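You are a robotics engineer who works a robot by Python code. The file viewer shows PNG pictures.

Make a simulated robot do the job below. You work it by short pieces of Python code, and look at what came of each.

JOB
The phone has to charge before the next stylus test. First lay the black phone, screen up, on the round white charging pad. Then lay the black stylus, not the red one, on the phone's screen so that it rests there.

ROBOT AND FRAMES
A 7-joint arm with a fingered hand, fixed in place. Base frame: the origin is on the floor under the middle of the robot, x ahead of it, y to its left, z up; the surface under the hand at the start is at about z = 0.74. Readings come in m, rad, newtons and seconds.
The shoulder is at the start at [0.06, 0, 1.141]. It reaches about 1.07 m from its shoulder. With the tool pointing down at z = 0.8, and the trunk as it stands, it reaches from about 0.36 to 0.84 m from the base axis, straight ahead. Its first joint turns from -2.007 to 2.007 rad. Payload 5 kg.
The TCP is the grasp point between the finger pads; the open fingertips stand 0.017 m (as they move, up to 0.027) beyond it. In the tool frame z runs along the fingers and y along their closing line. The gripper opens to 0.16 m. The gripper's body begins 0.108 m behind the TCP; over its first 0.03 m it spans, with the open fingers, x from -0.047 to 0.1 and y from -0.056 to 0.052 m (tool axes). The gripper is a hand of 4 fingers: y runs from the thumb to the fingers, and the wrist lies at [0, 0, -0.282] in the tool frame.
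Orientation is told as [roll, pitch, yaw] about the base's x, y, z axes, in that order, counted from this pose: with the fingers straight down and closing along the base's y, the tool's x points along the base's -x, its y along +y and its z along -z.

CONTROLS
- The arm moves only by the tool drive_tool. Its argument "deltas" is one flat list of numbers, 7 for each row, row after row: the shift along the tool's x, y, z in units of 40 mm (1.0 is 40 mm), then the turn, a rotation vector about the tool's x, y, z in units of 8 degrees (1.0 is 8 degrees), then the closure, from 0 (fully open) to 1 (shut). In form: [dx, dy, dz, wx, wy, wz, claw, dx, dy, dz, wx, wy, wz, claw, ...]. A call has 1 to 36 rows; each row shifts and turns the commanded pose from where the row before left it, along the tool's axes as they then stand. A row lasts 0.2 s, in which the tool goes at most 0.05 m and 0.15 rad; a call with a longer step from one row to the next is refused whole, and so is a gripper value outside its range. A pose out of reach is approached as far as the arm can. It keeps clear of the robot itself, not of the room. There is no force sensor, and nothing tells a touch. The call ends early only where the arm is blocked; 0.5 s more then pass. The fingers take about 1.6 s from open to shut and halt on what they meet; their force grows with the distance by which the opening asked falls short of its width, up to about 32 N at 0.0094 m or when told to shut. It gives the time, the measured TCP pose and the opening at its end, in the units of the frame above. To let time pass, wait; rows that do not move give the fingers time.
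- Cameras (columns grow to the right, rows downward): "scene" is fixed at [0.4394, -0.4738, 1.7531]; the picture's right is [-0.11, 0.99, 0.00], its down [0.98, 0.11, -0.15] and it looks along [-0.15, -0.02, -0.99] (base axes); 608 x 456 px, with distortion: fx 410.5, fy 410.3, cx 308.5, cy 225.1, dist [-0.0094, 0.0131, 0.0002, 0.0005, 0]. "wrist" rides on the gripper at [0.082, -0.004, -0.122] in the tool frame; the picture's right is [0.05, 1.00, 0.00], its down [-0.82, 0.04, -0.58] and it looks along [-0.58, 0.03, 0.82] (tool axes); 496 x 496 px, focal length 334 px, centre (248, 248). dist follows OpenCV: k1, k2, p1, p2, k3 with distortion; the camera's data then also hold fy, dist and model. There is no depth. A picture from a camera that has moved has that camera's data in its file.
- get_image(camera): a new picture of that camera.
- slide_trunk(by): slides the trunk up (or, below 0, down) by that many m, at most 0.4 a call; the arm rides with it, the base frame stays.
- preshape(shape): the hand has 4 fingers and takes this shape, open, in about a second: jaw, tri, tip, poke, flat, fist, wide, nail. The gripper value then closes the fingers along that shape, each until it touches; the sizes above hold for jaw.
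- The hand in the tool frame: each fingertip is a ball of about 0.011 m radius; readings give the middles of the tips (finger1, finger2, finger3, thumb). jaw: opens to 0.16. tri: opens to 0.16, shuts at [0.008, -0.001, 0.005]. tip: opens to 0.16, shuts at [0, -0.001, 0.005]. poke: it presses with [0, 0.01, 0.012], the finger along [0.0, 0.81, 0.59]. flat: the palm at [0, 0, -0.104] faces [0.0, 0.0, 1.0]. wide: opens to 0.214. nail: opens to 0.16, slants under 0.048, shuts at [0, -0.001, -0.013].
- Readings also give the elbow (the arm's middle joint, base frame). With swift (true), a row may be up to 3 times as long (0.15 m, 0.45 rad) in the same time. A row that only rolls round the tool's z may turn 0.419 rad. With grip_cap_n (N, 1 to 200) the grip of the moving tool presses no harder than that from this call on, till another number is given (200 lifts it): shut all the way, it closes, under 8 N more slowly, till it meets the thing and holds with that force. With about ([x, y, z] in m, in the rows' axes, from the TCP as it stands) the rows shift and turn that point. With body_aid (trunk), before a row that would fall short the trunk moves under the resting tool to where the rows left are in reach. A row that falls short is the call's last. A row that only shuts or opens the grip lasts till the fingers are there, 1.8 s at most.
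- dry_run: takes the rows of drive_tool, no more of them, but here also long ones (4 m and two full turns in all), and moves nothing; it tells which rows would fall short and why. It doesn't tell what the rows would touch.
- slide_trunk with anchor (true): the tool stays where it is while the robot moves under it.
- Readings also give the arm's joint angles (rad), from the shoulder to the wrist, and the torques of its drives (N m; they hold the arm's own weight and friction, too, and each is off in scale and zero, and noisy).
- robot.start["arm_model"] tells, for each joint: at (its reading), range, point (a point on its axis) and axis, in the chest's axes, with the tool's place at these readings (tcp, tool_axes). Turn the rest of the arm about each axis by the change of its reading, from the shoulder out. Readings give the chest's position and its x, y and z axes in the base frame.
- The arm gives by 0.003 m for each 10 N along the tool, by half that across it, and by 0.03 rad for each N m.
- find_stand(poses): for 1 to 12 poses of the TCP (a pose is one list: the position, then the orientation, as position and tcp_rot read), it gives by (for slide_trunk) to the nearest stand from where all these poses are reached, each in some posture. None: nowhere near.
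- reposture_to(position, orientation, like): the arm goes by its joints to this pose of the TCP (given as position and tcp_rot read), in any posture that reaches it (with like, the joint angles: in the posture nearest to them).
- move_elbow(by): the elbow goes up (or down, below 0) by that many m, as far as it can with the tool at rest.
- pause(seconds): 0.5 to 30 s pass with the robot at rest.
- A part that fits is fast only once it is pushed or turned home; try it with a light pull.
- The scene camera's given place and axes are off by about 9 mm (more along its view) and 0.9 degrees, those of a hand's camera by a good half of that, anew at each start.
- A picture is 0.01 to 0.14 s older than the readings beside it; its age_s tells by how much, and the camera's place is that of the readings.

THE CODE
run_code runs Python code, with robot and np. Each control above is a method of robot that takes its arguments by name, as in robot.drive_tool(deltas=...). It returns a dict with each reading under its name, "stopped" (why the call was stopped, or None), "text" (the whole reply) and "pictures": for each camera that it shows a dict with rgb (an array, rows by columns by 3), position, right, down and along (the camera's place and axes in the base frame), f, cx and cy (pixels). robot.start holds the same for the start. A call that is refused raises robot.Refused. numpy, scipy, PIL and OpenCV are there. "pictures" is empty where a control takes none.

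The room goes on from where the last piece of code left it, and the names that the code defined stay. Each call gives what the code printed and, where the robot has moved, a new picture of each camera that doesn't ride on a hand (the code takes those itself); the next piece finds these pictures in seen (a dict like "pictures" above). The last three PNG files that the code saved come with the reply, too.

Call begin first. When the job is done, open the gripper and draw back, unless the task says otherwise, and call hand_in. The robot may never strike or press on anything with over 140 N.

Request:
begin()

```text
The code runs in /workdir/runs/start0.
clock: 0.0
position: [-0.0592, -0.5422, 0.9289]
tcp_rot: [-0.001, -0.001, 0.001]
finger_gap: 0.1599
shape: jaw
fingertips: [[0.0294, 0.0902, 0.0073], [-0.0002, 0.0901, 0.0075], [-0.0308, 0.0903, 0.0067], [-0.0003, -0.0917, 0.005]]
joint angles: [1.14, 0.75, -0.881, 1.756, 0.377, 1.143, 2.103]
joint torques: [-1.58, -27.78, -6.89, -7.9, -0.52, -0.31, 0.27]
elbow: [0.1501, -0.2694, 1.4072]
trunk travel left (down, up): [-0.75, 0.24]
chest position: [-0.0003, 0.0007, 1.1407]
chest axes: [[1.0, 0.0002, 0.0], [-0.0002, 1.0, 0.0002], [0.0, -0.0002, 1.0]]
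at 0 s; pictures: scene
```

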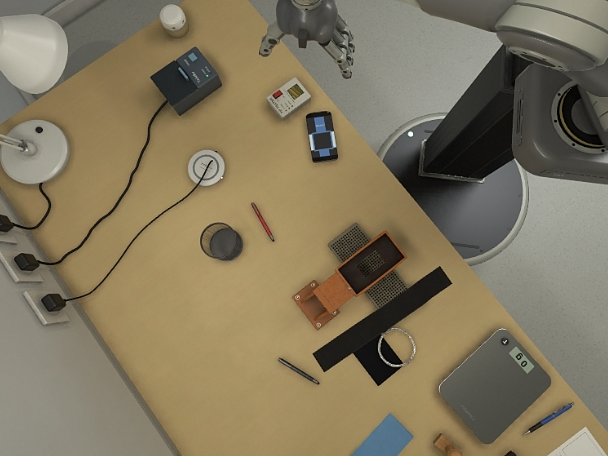

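```python
import numpy as np, cv2
from PIL import Image
print(robot.start.keys())
print(robot.start['arm_model'])
s=robot.start['pictures']['scene']
print({k:v for k,v in s.items() if k!='rgb'})
Image.fromarray(s['rgb']).resize((1824,1368),Image.LANCZOS).save('s.png')
w=robot.get_image(camera='wrist')
print(w['text'])
p=w['pictures']['wrist']
print({k:v for k,v in p.items() if k!='rgb'})
Image.fromarray(p['rgb']).resize((992,992),Image.LANCZOS).save('w.png')
```

```text
dict_keys(['stopped', 'text', 'clock', 'position', 'tcp_rot', 'finger_gap', 'shape', 'fingertips', 'joint angles', 'joint torques', 'elbow', 'trunk travel left (down, up)', 'chest position', 'chest axes', 'pictures', 'arm_model'])
{'at': [1.13953, 0.74997, -0.88069, 1.75632, 0.37717, 1.14284, 2.10382], 'range': [[-1.95477, 1.95477], [-0.31416, 2.70526], [-2.56563, 2.56563], [0.03491, 2.56563], [-2.86234, 2.86234], [-2.86234, 2.86234], [-3.00197, 3.00197]], 'point': [[0.06, 0.0002, -0.0999], [0.06, 0.0002, 0.0001], [0.0931, -0.0717, 0.085], [0.1502, -0.2688, 0.266], [0.0885, -0.3762, 0.2207], [-0.0585, -0.5415, 0.0706], [-0.0585, -0.5415, 0.0006]], 'axis': [[0.0, -0.0002, -1.0], [0.9084, 0.418, -0.0001], [0.2849, -0.6192, 0.7317], [0.8142, -0.2466, -0.5257], [-0.5498, -0.6186, -0.5613], [0.44, -0.7458, -0.5001], [0.0001, 0.0, -1.0]], 'slides': [False, False, False, False, False, False, False], 'tcp': [-0.0585, -0.5415, -0.2111], 'tool_axes': [[-1.0, 0.0, -0.0001], [0.0, 1.0, 0.0], [0.0001, 0.0, -1.0]]}
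{'position': array([ 0.4394, -0.4738,  1.7531]), 'right': array([-0.1129,  0.9936,  0.    ]), 'down': array([ 0.9825,  0.1116, -0.1492]), 'along': array([-0.1482, -0.0168, -0.9888]), 'f': 410.5, 'cx': 308.5, 'cy': 225.1, 'fy': 410.3, 'dist': array([-0.0094,  0.0131,  0.0002,  0.0005,  0.    ]), 'model': 'radial', 'age_s': 0.066}
taken
{'position': array([-0.141 , -0.5456,  1.0525]), 'right': array([-5.240e-02,  9.987e-01,  6.000e-04]), 'down': array([0.8145, 0.0424, 0.5785]), 'along': array([ 0.5777,  0.0308, -0.8156]), 'f': 333.7, 'cx': 248.0, 'cy': 248.0, 'age_s': 0.037}
at 0 s; pictures: s.png, w.png
```

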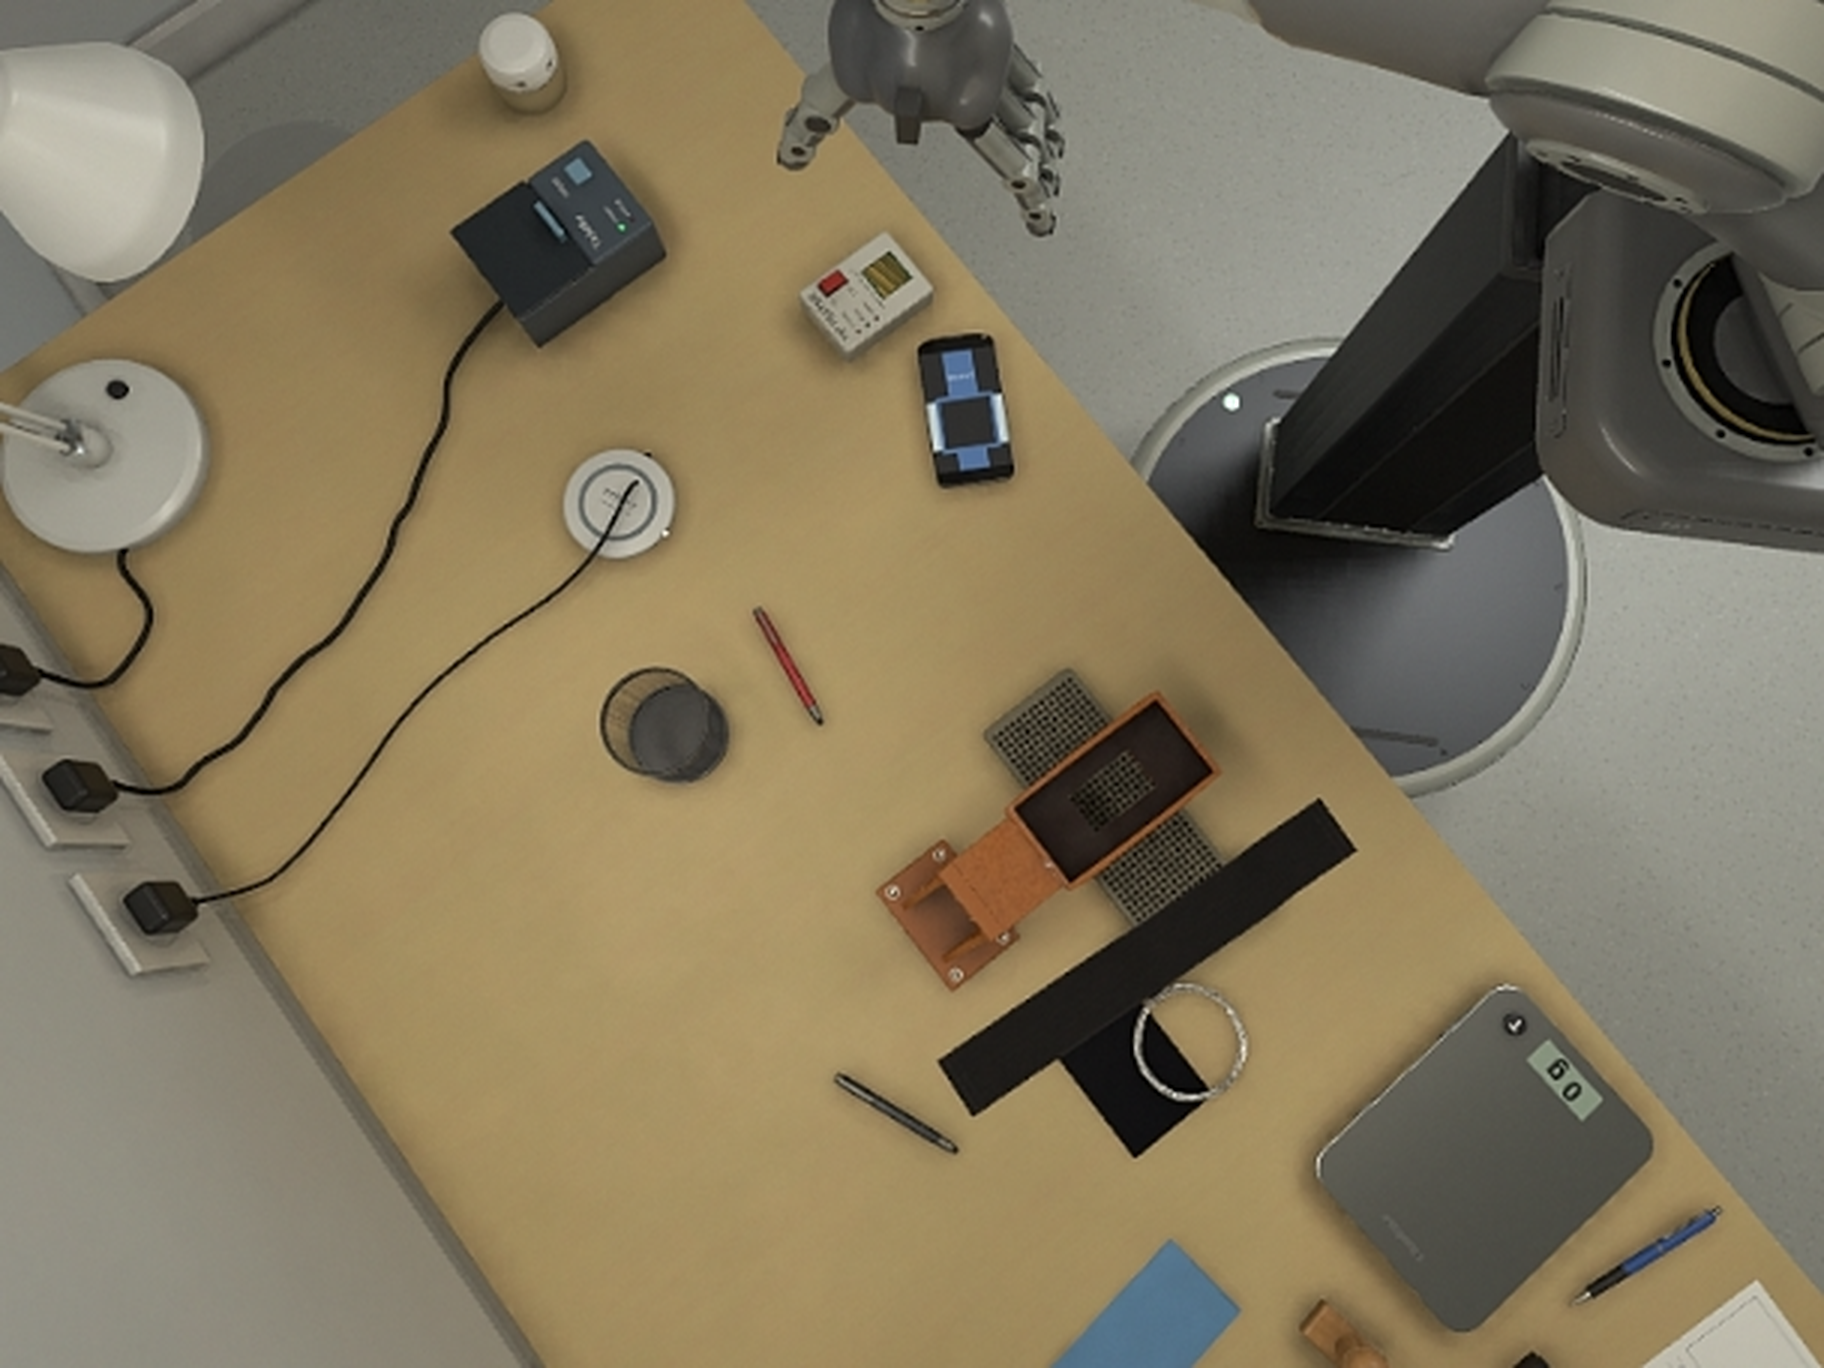

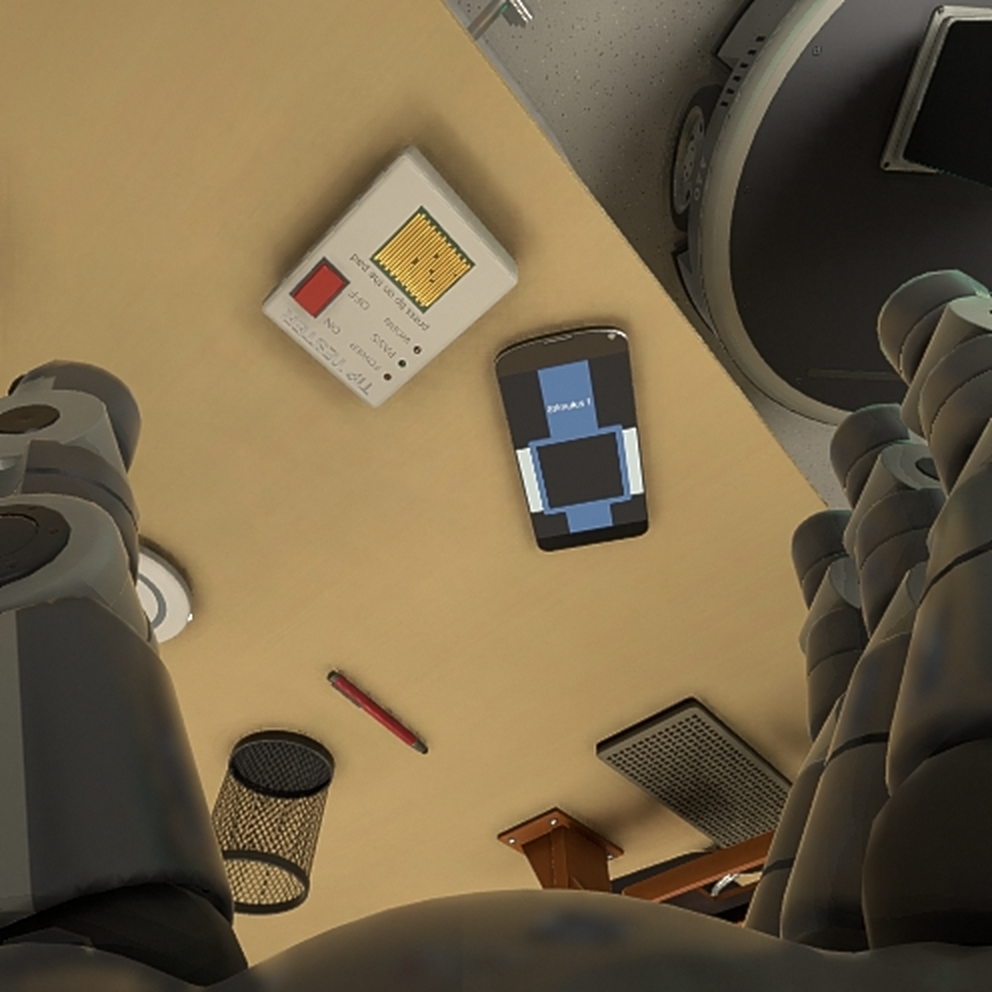

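```python
from scipy.spatial.transform import Rotation as Rot
R0=np.diag([-1.,1,-1])
def rpy2R(r): return Rot.from_euler('xyz',r).as_matrix()@R0
def R2rpy(R): return Rot.from_matrix(R@R0.T).as_euler('xyz')
def ray(p,u,v):
    fx=p['f']; fy=p.get('fy',fx)
    if 'dist' in p:
        K=np.array([[fx,0,p['cx']],[0,fy,p['cy']],[0,0,1]])
        x,y=cv2.undistortPoints(np.array([[[u,v]]],float),K,np.array(p['dist']))[0,0]
    else: x,y=(u-p['cx'])/fx,(v-p['cy'])/fy
    d=np.array(p['along'])+x*np.array(p['right'])+y*np.array(p['down'])
    return np.array(p['position']),d/np.linalg.norm(d)
def hit(p,u,v,z):
    o,d=ray(p,u,v); return o+d*(z-o[2])/d[2]
def proj(p,P):
    q=np.array(P)-p['position']; z=q@p['along']
    return np.array([p['cx']+p['f']*(q@p['right'])/z,p['cy']+p.get('fy',p['f'])*(q@p['down'])/z])
def tri(obs):
    A=np.zeros((3,3));b=np.zeros(3)
    for p,u,v in obs:
        o,d=ray(p,u,v);M=np.eye(3)-np.outer(d,d);A+=M;b+=M@o
    X=np.linalg.solve(A,b)
    return X,[np.round(proj(p,X)-[u,v],1) for p,u,v in obs]
def crop(p,u0,v0,u1,v1,k,name):
    Image.fromarray(p['rgb'][v0:v1,u0:u1]).resize(((u1-u0)*k,(v1-v0)*k),Image.BICUBIC).save(name)
np.set_printoptions(precision=4,suppress=True)
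s0=s;w0=p
for n,(u,v) in dict(ph1=(918,340),ph2=(993,333),ph3=(1015,480),ph4=(938,490),pad=(619,503),bs1=(836,1077),bs2=(957,1151),r1=(757,608),r2=(821,724),cup=(680,735),tester=(865,295),blk1=(938,1063),blk2=(975,1115)).items():
    print(n,hit(s0,(u+.5)/3-.5,(v+.5)/3-.5,0.745))
for n,(u,v) in dict(ph1=(492,345),ph2=(627,322),ph3=(650,535),ph4=(538,553),r1=(330,673),r2=(427,751)).items():
    print(n,hit(w0,(u+.5)/2-.5,(v+.5)/2-.5,0.745))
crop(s0,160,120,260,220,9,'a.png')
crop(s0,255,325,345,415,9,'b.png')
```

```text
ph1 [-0.003  -0.5315  0.745 ]
ph2 [-0.0167 -0.4677  0.745 ]
ph3 [ 0.1124 -0.4354  0.745 ]
ph4 [ 0.1285 -0.4993  0.745 ]
pad [ 0.1702 -0.7664  0.745 ]
bs1 [ 0.6145 -0.5259  0.745 ]
bs2 [ 0.6593 -0.4248  0.745 ]
r1 [ 0.2469 -0.6381  0.745 ]
r2 [ 0.3376 -0.5727  0.745 ]
cup [ 0.3597 -0.6869  0.745 ]
tester [-0.0389 -0.582   0.745 ]
blk1 [ 0.5947 -0.447   0.745 ]
blk2 [ 0.6307 -0.4137  0.745 ]
ph1 [-0.0133 -0.5409  0.745 ]
ph2 [-0.0282 -0.4772  0.745 ]
ph3 [ 0.0999 -0.4422  0.745 ]
ph4 [ 0.1171 -0.5069  0.745 ]
r1 [ 0.233  -0.6417  0.745 ]
r2 [ 0.3208 -0.5751  0.745 ]
at 0 s; pictures: a.png, b.png
```

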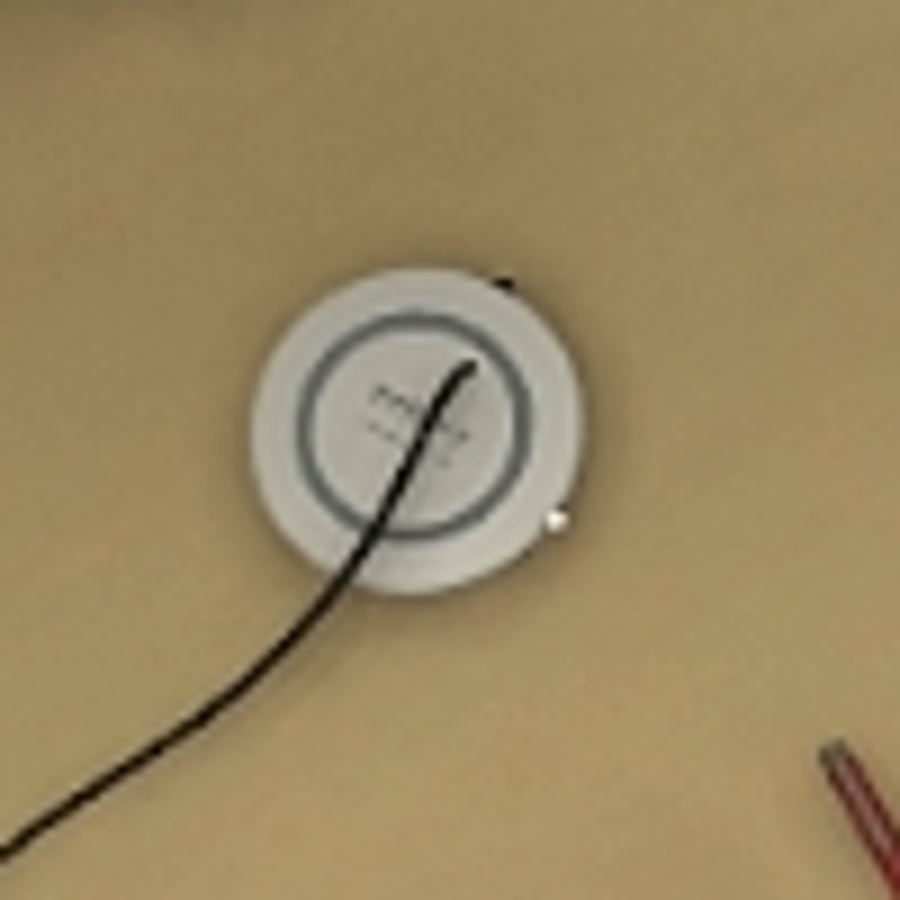

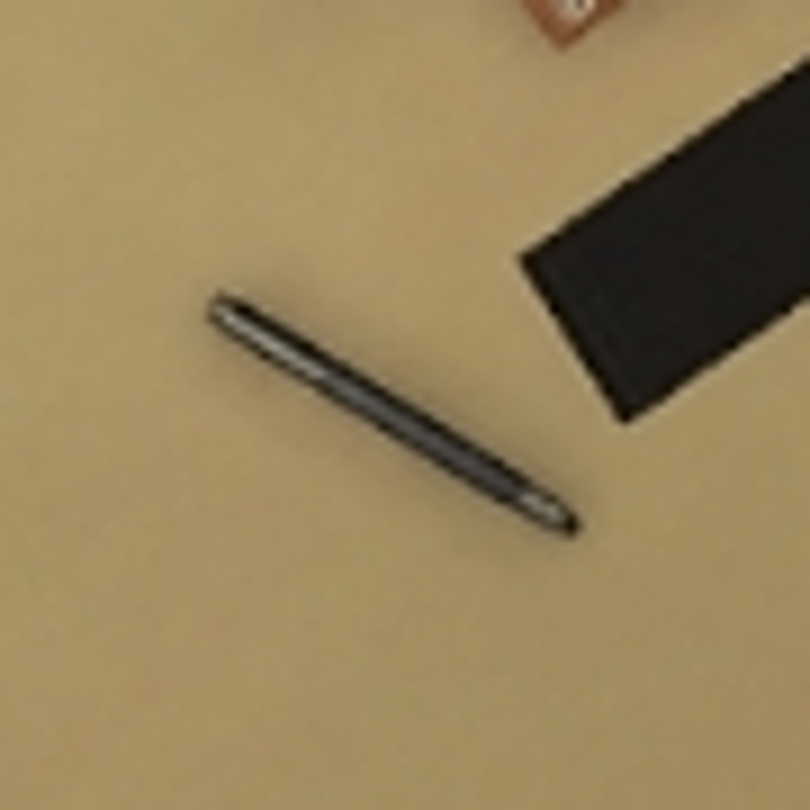

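```python
state={'r':robot.start,'claw':0.0}
def cur():
    r=state['r']; return np.array(r['position']),rpy2R(r['tcp_rot'])
def rows_to(P,R,claw,step=0.03,rstep=0.12,start=None):
    p,Rc=start if start is not None else cur()
    P=np.array(P,float)
    rv=Rot.from_matrix(Rc.T@R).as_rotvec()
    n=max(1,int(np.ceil(max(np.linalg.norm(P-p)/step,np.linalg.norm(rv)/rstep))))
    rows=[];dR=Rot.from_rotvec(rv/n).as_matrix()
    for i in range(n):
        d=Rc.T@((P-p)/n)
        rows.append(list(d/0.04)+list(rv/n/np.radians(8))+[claw]); Rc=Rc@dR
    return rows
def show(r):
    print('t',r['clock'],'pos',np.array(r['position']),'rot',np.array(r['tcp_rot']),'gap',r['finger_gap'],'stopped',r['stopped'])
def drive(rows,**kw):
    for i in range(0,len(rows),36):
        r=robot.drive_tool(deltas=[float(x) for row in rows[i:i+36] for x in row],**kw); state['r']=r
        state['claw']=rows[-1][6]
        if r['stopped']: print(r['text']); break
    show(r); return r
def go(P,R=None,claw=None,step=0.03,rstep=0.12,**kw):
    if R is None: R=cur()[1]
    if claw is None: claw=state['claw']
    return drive(rows_to(P,R,claw,step,rstep),**kw)
def dry(P,R,start=None):
    rows=rows_to(P,R,0,0.1,0.3,start)
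    r=robot.dry_run(deltas=[float(x) for row in rows for x in row]); print(r['text'])
def Y(deg): return rpy2R([0,0,np.radians(deg)])
W=[]
def wrist(name='w.png',k=2):
    r=robot.get_image(camera='wrist'); p=r['pictures']['wrist']; p['tcp']=cur(); W.append(p)
    Image.fromarray(p['rgb']).resize((496*k,496*k),Image.BICUBIC).save(name); print('W index',len(W)-1); return p
w0['tcp']=cur();W.append(w0)
dry([0.12,-0.76,0.93],Y(0))
r=go([0.12,-0.76,0.93],Y(0)); print(r['text'])
wrist()
```

```text
every row is in reach
fingertips at the last pose, as now bent (base frame): [[0.091, -0.67, 0.924], [0.121, -0.67, 0.923], [0.151, -0.67, 0.923], [0.12, -0.852, 0.926]]
t 2.5 pos [ 0.1215 -0.7595  0.9289] rot [0.004 0.002 0.001] gap 0.1599 stopped None
clock: 2.5
position: [0.1215, -0.7595, 0.9289]
tcp_rot: [0.004, 0.002, 0.001]
finger_gap: 0.1599
shape: jaw
fingertips: [[0.0306, 0.0906, 0.0065], [0.0002, 0.0913, 0.0059], [-0.0297, 0.09, 0.0068], [-0.0003, -0.0917, 0.005]]
joint angles: [1.258, 1.257, -0.826, 0.632, 0.246, 1.735, 2.47]
joint torques: [-1.66, -40.18, -4.52, -7.71, -0.46, -0.39, 0.24]
elbow: [0.1447, -0.3637, 1.2362]
joints allow a turn about the tool's z of: [0.524, -5.76]
trunk travel left (down, up): [-0.75, 0.24]
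chest position: [-0.0003, 0.001, 1.1407]
chest axes: [[1.0, 0.0, 0.0], [0.0, 1.0, -0.0001], [0.0, 0.0001, 1.0]]
W index 1
at 2 s; pictures: scene, w.png
```

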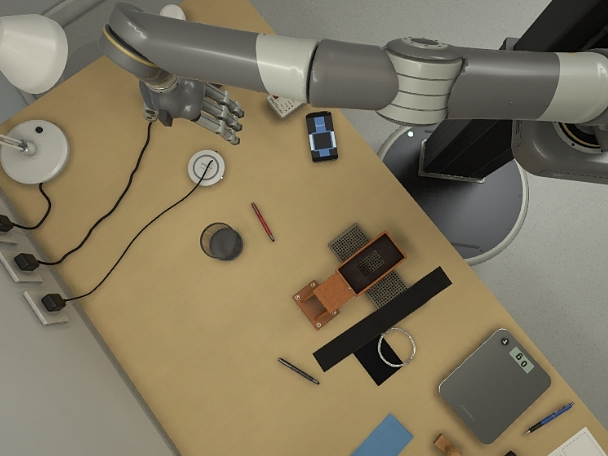

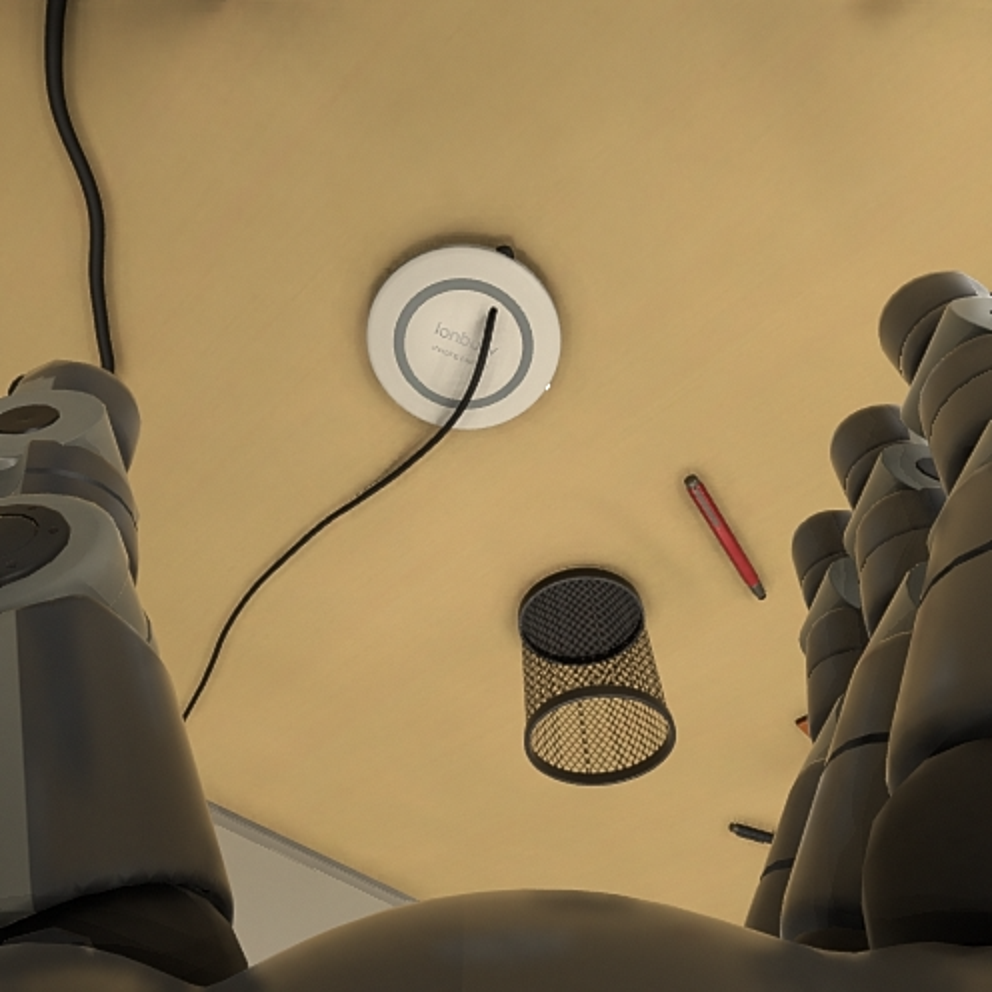

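```python
r=go([0.16,-0.72,0.86],Y(0)); wrist('w1.png')
r=go([0.13,-0.74,0.86],Y(35)); print(r['text']); wrist('w2.png')
```

```text
t 3.6 pos [ 0.1591 -0.7198  0.861 ] rot [0.    0.    0.001] gap 0.1599 stopped None
W index 2
t 5.3 pos [ 0.131  -0.7405  0.8596] rot [0.001 0.002 0.606] gap 0.1599 stopped None
clock: 5.3
position: [0.131, -0.7405, 0.8596]
tcp_rot: [0.001, 0.002, 0.606]
finger_gap: 0.1599
shape: jaw
fingertips: [[0.0306, 0.0906, 0.0065], [0.0002, 0.0913, 0.0059], [-0.0297, 0.09, 0.0068], [-0.0003, -0.0917, 0.005]]
joint angles: [1.213, 1.227, -0.675, 0.85, 0.251, 1.461, 1.951]
joint torques: [-1.62, -40.23, -5.46, -8.32, -0.42, -0.52, 0.32]
elbow: [0.1653, -0.3577, 1.241]
joints allow a turn about the tool's z of: [1.222, -5.411]
trunk travel left (down, up): [-0.75, 0.24]
chest position: [-0.0001, 0.0006, 1.1407]
chest axes: [[1.0, 0.0, -0.0002], [0.0, 1.0, 0.0003], [0.0002, -0.0003, 1.0]]
W index 3
at 5 s; pictures: scene, w1.png, w2.png
```

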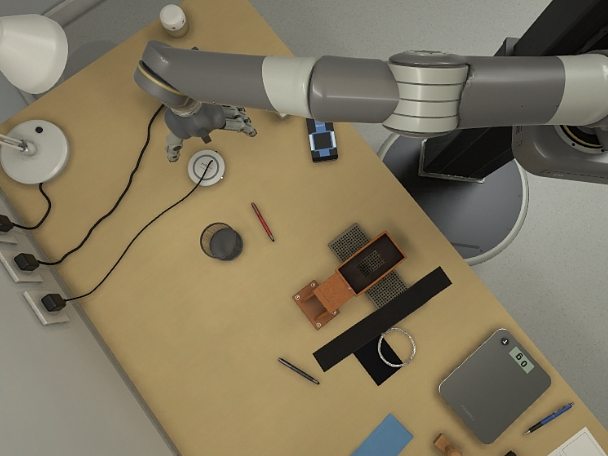

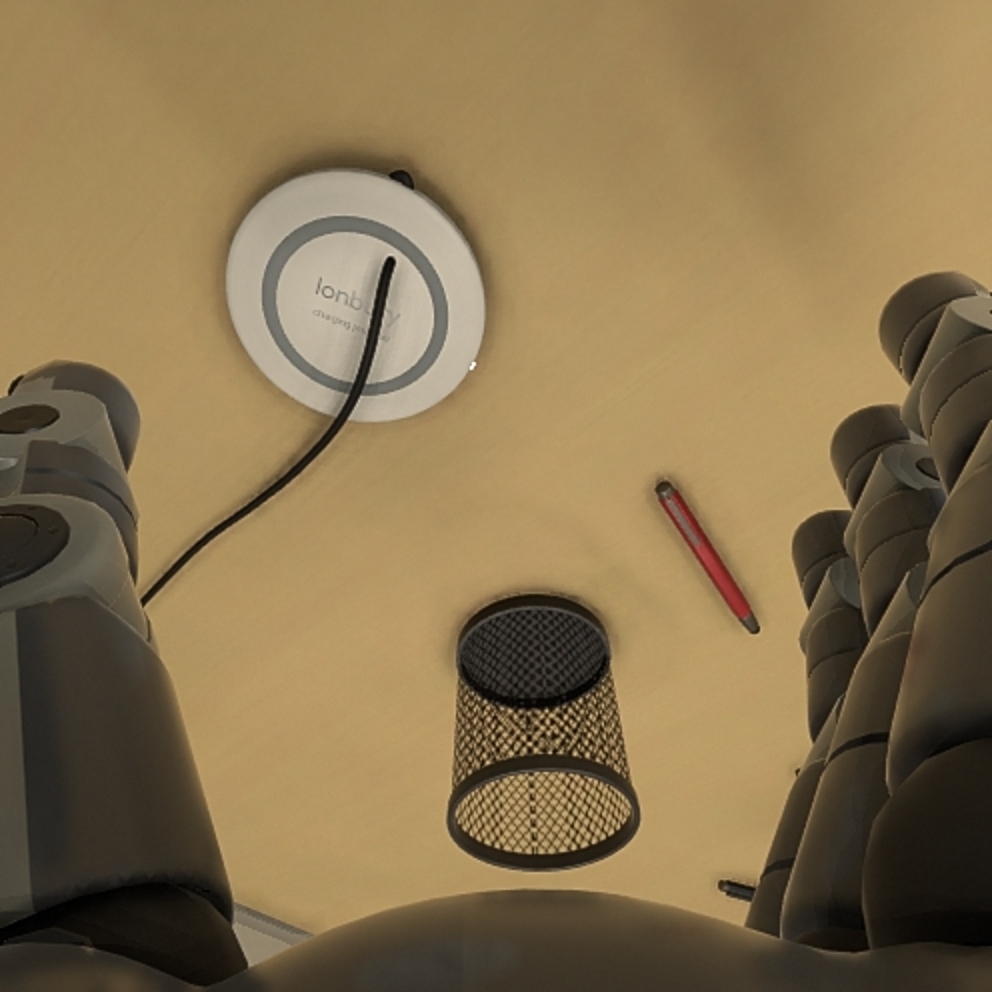

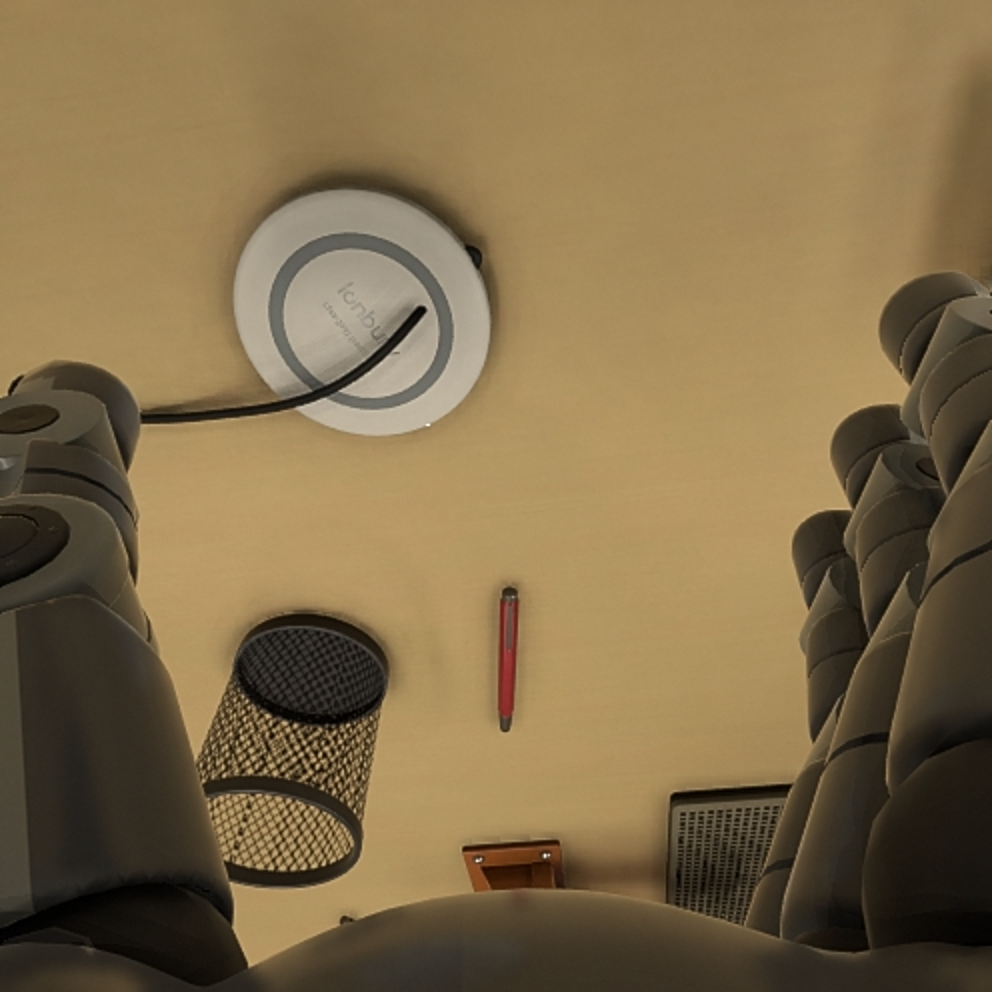

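```python
def h2(u,v): return ((u+.5)/2-.5,(v+.5)/2-.5)
F={'cordend':{1:(493,310),2:(390,259),3:(424,308)},
'led':{0:(191,617),1:(548,386),2:(473,366),3:(428,425)},
'rcap':{0:(330,673),1:(689,477),2:(661,483),3:(510,588)},
'rtip':{0:(427,751),1:(763,598),2:(756,632),3:(505,731)}}
for n,o in F.items():
    print(n,tri([(W[i],*h2(*uv)) for i,uv in o.items()]))
# grey ring
from scipy.optimize import least_squares
from scipy import ndimage as ndi
ringpts={}
for i,(cu,cv_) in {1:(463,343),2:(355,305),3:(361,320)}.items():
    im=W[i]['rgb'].astype(float); cu/=2;cv_/=2
    g=im[...,0]
    pts=[]
    R_=32 if i==1 else 43
    for a in np.linspace(0,2*np.pi,72,endpoint=False):
        rr=np.arange(R_-8,R_+8,0.25)
        val=ndi.map_coordinates(g,[cv_+rr*np.sin(a),cu+rr*np.cos(a)],order=1)
        if val.min()<70: continue
        wv=np.clip(np.percentile(val,75)-val-15,0,None)
        if wv.sum()<10: continue
        r_=(rr*wv).sum()/wv.sum(); pts.append((cu+r_*np.cos(a),cv_+r_*np.sin(a)))
    ringpts[i]=pts
def res(x):
    out=[]
    for i,pts in ringpts.items():
        for u,v in pts: out.append(np.linalg.norm(hit(W[i],u,v,x[2])[:2]-x[:2])-x[3])
    return np.array(out)*1000
o=least_squares(res,[0.16,-0.77,0.75,0.03],loss='soft_l1',f_scale=.5);print(o.x,np.std(o.fun))
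for i,pts in ringpts.items():
    P=np.array([hit(W[i],u,v,o.x[2])[:2] for u,v in pts])
    oo=least_squares(lambda x:1000*(np.linalg.norm(P-x[:2],axis=1)-x[2]),[0.16,-0.77,0.03],loss='soft_l1',f_scale=.5);print(i,len(pts),oo.x)
```

```text
cordend (array([ 0.1494, -0.7579,  0.739 ]), [array([-0.9, -0.8]), array([0.1, 2.3]), array([ 1.6, -0.2])])
led (array([ 0.1879, -0.7283,  0.7405]), [array([0.8, 0.3]), array([-1.2, -0. ]), array([-1.9,  1.2]), array([ 2.9, -0.3])])
rcap (array([ 0.2408, -0.6432,  0.7382]), [array([ 0.4, -0.2]), array([-1. , -0.1]), array([-2. ,  1.3]), array([2.5, 0.5])])
rtip (array([ 0.3313, -0.5751,  0.7384]), [array([0.4, 0.2]), array([-0.8,  0.2]), array([-1.8,  0.8]), array([ 2.2, -0.4])])
[ 0.1698 -0.7716  0.7385  0.0318] 1.137913926172597
1 67 [ 0.17   -0.7709  0.0317]
2 69 [ 0.1684 -0.7718  0.0319]
3 67 [ 0.1713 -0.7733  0.032 ]
at 5 s; pictures: none, as the robot has not moved
```

```python
r=go([0.12,-0.66,0.92],Y(70)); wrist('w1.png')
r=go([0.04,-0.52,0.90],Y(90)); wrist('w2.png')
r=go([0.02,-0.52,0.88],Y(45)); wrist('w3.png'); print(r['text'])
```

```text
t 7.0 pos [ 0.1194 -0.6601  0.9205] rot [-0.009  0.006  1.223] gap 0.1599 stopped None
W index 4
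t 8.6 pos [ 0.0389 -0.5206  0.9012] rot [ 0.002 -0.006  1.569] gap 0.1599 stopped None
W index 5
t 10.5 pos [ 0.02   -0.5206  0.8797] rot [0.007 0.001 0.786] gap 0.1599 stopped None
W index 6
clock: 10.5
position: [0.02, -0.5206, 0.8797]
tcp_rot: [0.007, 0.001, 0.786]
finger_gap: 0.1599
shape: jaw
fingertips: [[0.0306, 0.0906, 0.0065], [0.0002, 0.0913, 0.0059], [-0.0297, 0.09, 0.0068], [-0.0003, -0.0917, 0.005]]
joint angles: [1.1, 0.696, -0.688, 1.887, 0.367, 0.909, 1.566]
joint torques: [-1.41, -27.83, -4.81, -7.22, -0.56, -0.51, 0.27]
elbow: [0.1593, -0.2543, 1.4162]
joints allow a turn about the tool's z of: [2.618, -5.236]
trunk travel left (down, up): [-0.75, 0.24]
chest position: [-0.0004, 0.0006, 1.1408]
chest axes: [[1.0, 0.0, 0.0001], [0.0, 1.0, 0.0003], [-0.0001, -0.0003, 1.0]]
at 10 s; pictures: scene, w1.png, w2.png, w3.png
```

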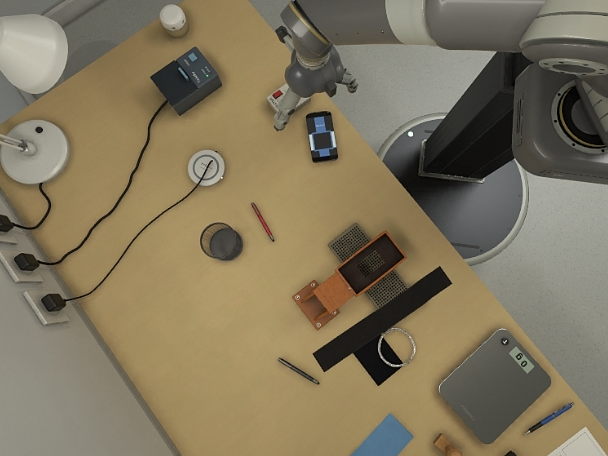

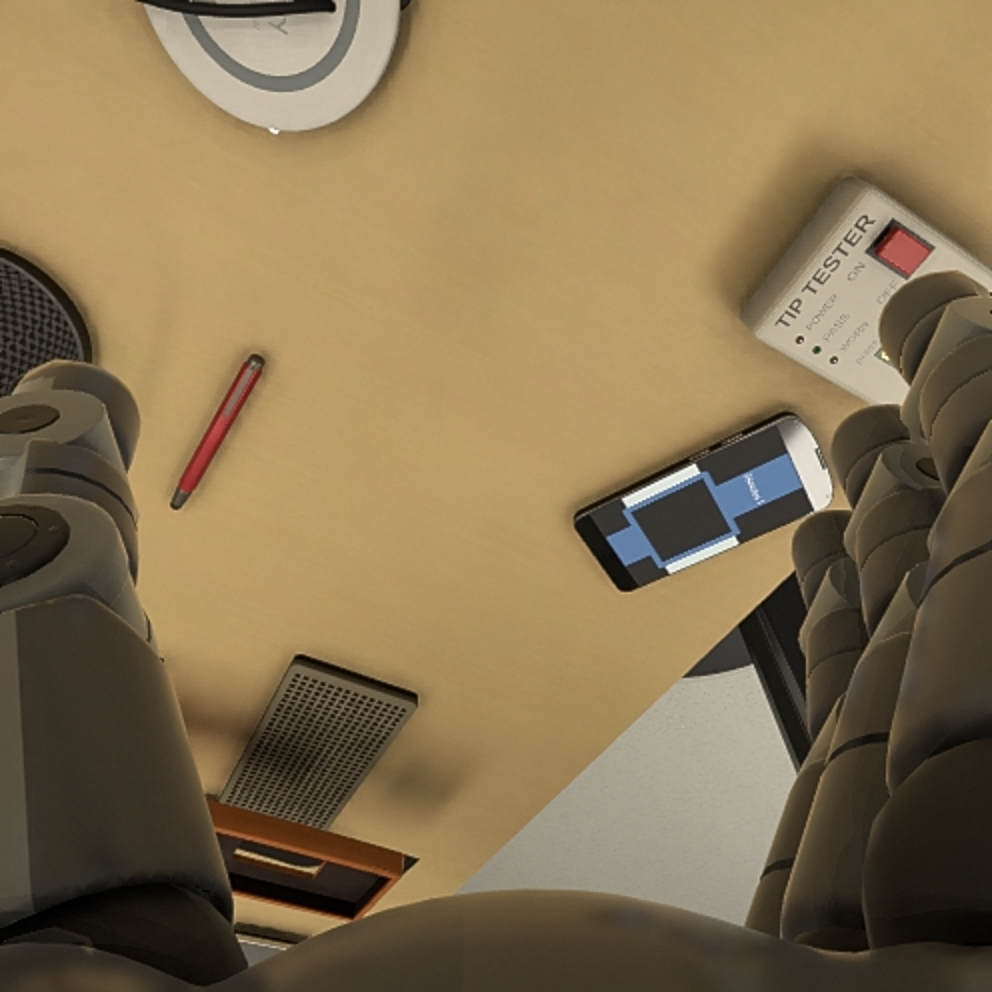

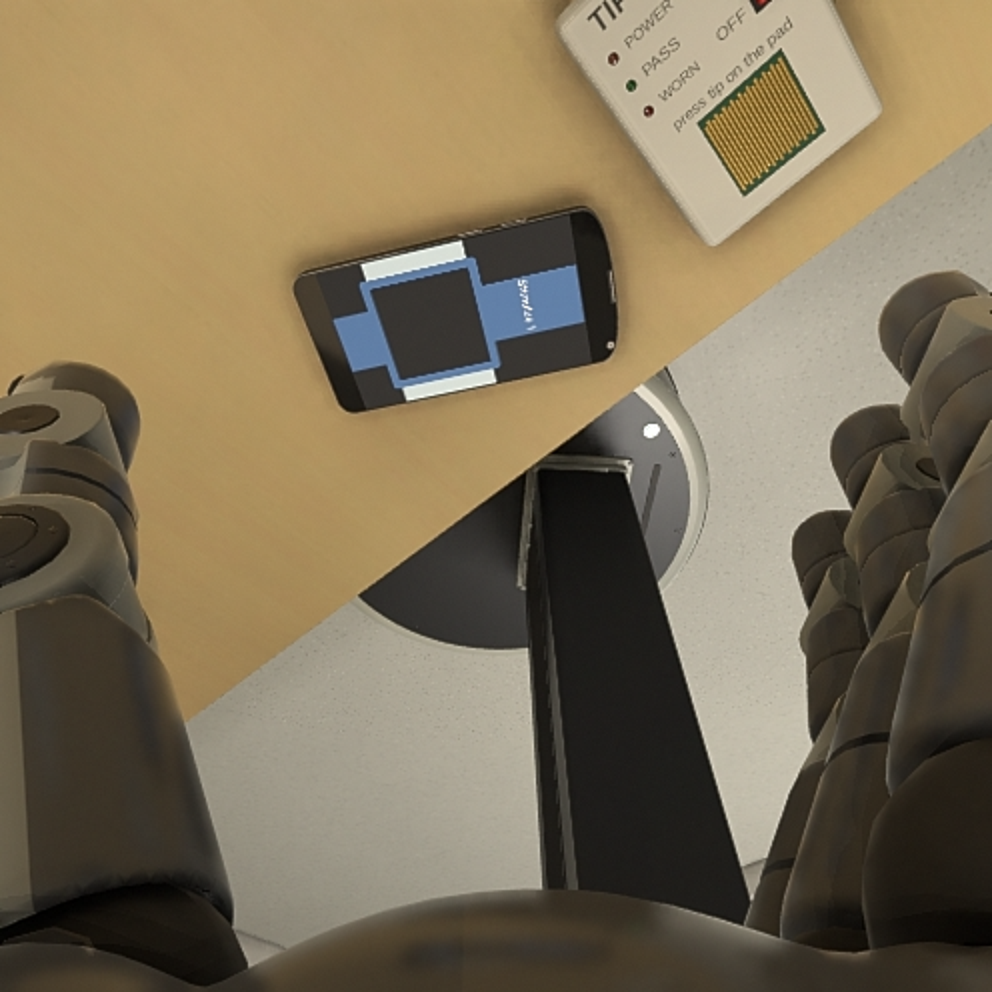

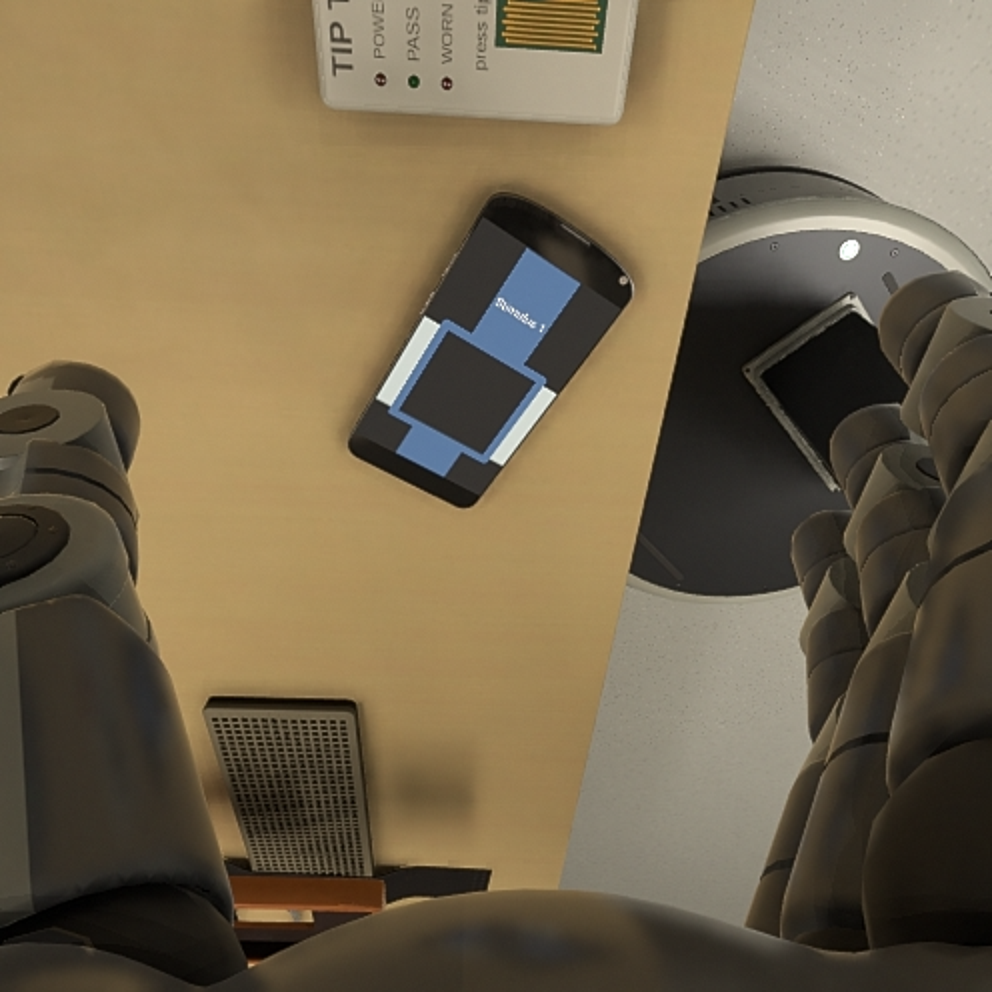

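```python
def YT(yaw,ty=0,tx=0): return Y(yaw)@Rot.from_euler('xy',[tx,ty],degrees=True).as_matrix()
R=YT(12,28); print(R[:,2])
r=go([0.04,-0.50,0.88],R); wrist('w1.png')
R=YT(12,-15); print(R[:,2])
r=go([0.0,-0.50,0.86],R); wrist('w2.png')
R=YT(12,0,20); print(R[:,2])
r=go([0.03,-0.50,0.88],R); wrist('w3.png')
```

```text
[-0.4592 -0.0976 -0.8829]
t 12.3 pos [ 0.0407 -0.4977  0.8818] rot [-0.001  0.487  0.21 ] gap 0.1599 stopped None
W index 7
[ 0.2532  0.0538 -0.9659]
t 14.3 pos [-0.0005 -0.5007  0.8595] rot [-0.005 -0.264  0.212] gap 0.1599 stopped None
W index 8
[ 0.0711 -0.3345 -0.9397]
t 15.6 pos [ 0.0296 -0.5002  0.8793] rot [-0.344  0.001  0.206] gap 0.1599 stopped None
W index 9
at 16 s; pictures: scene, w1.png, w2.png, w3.png
```

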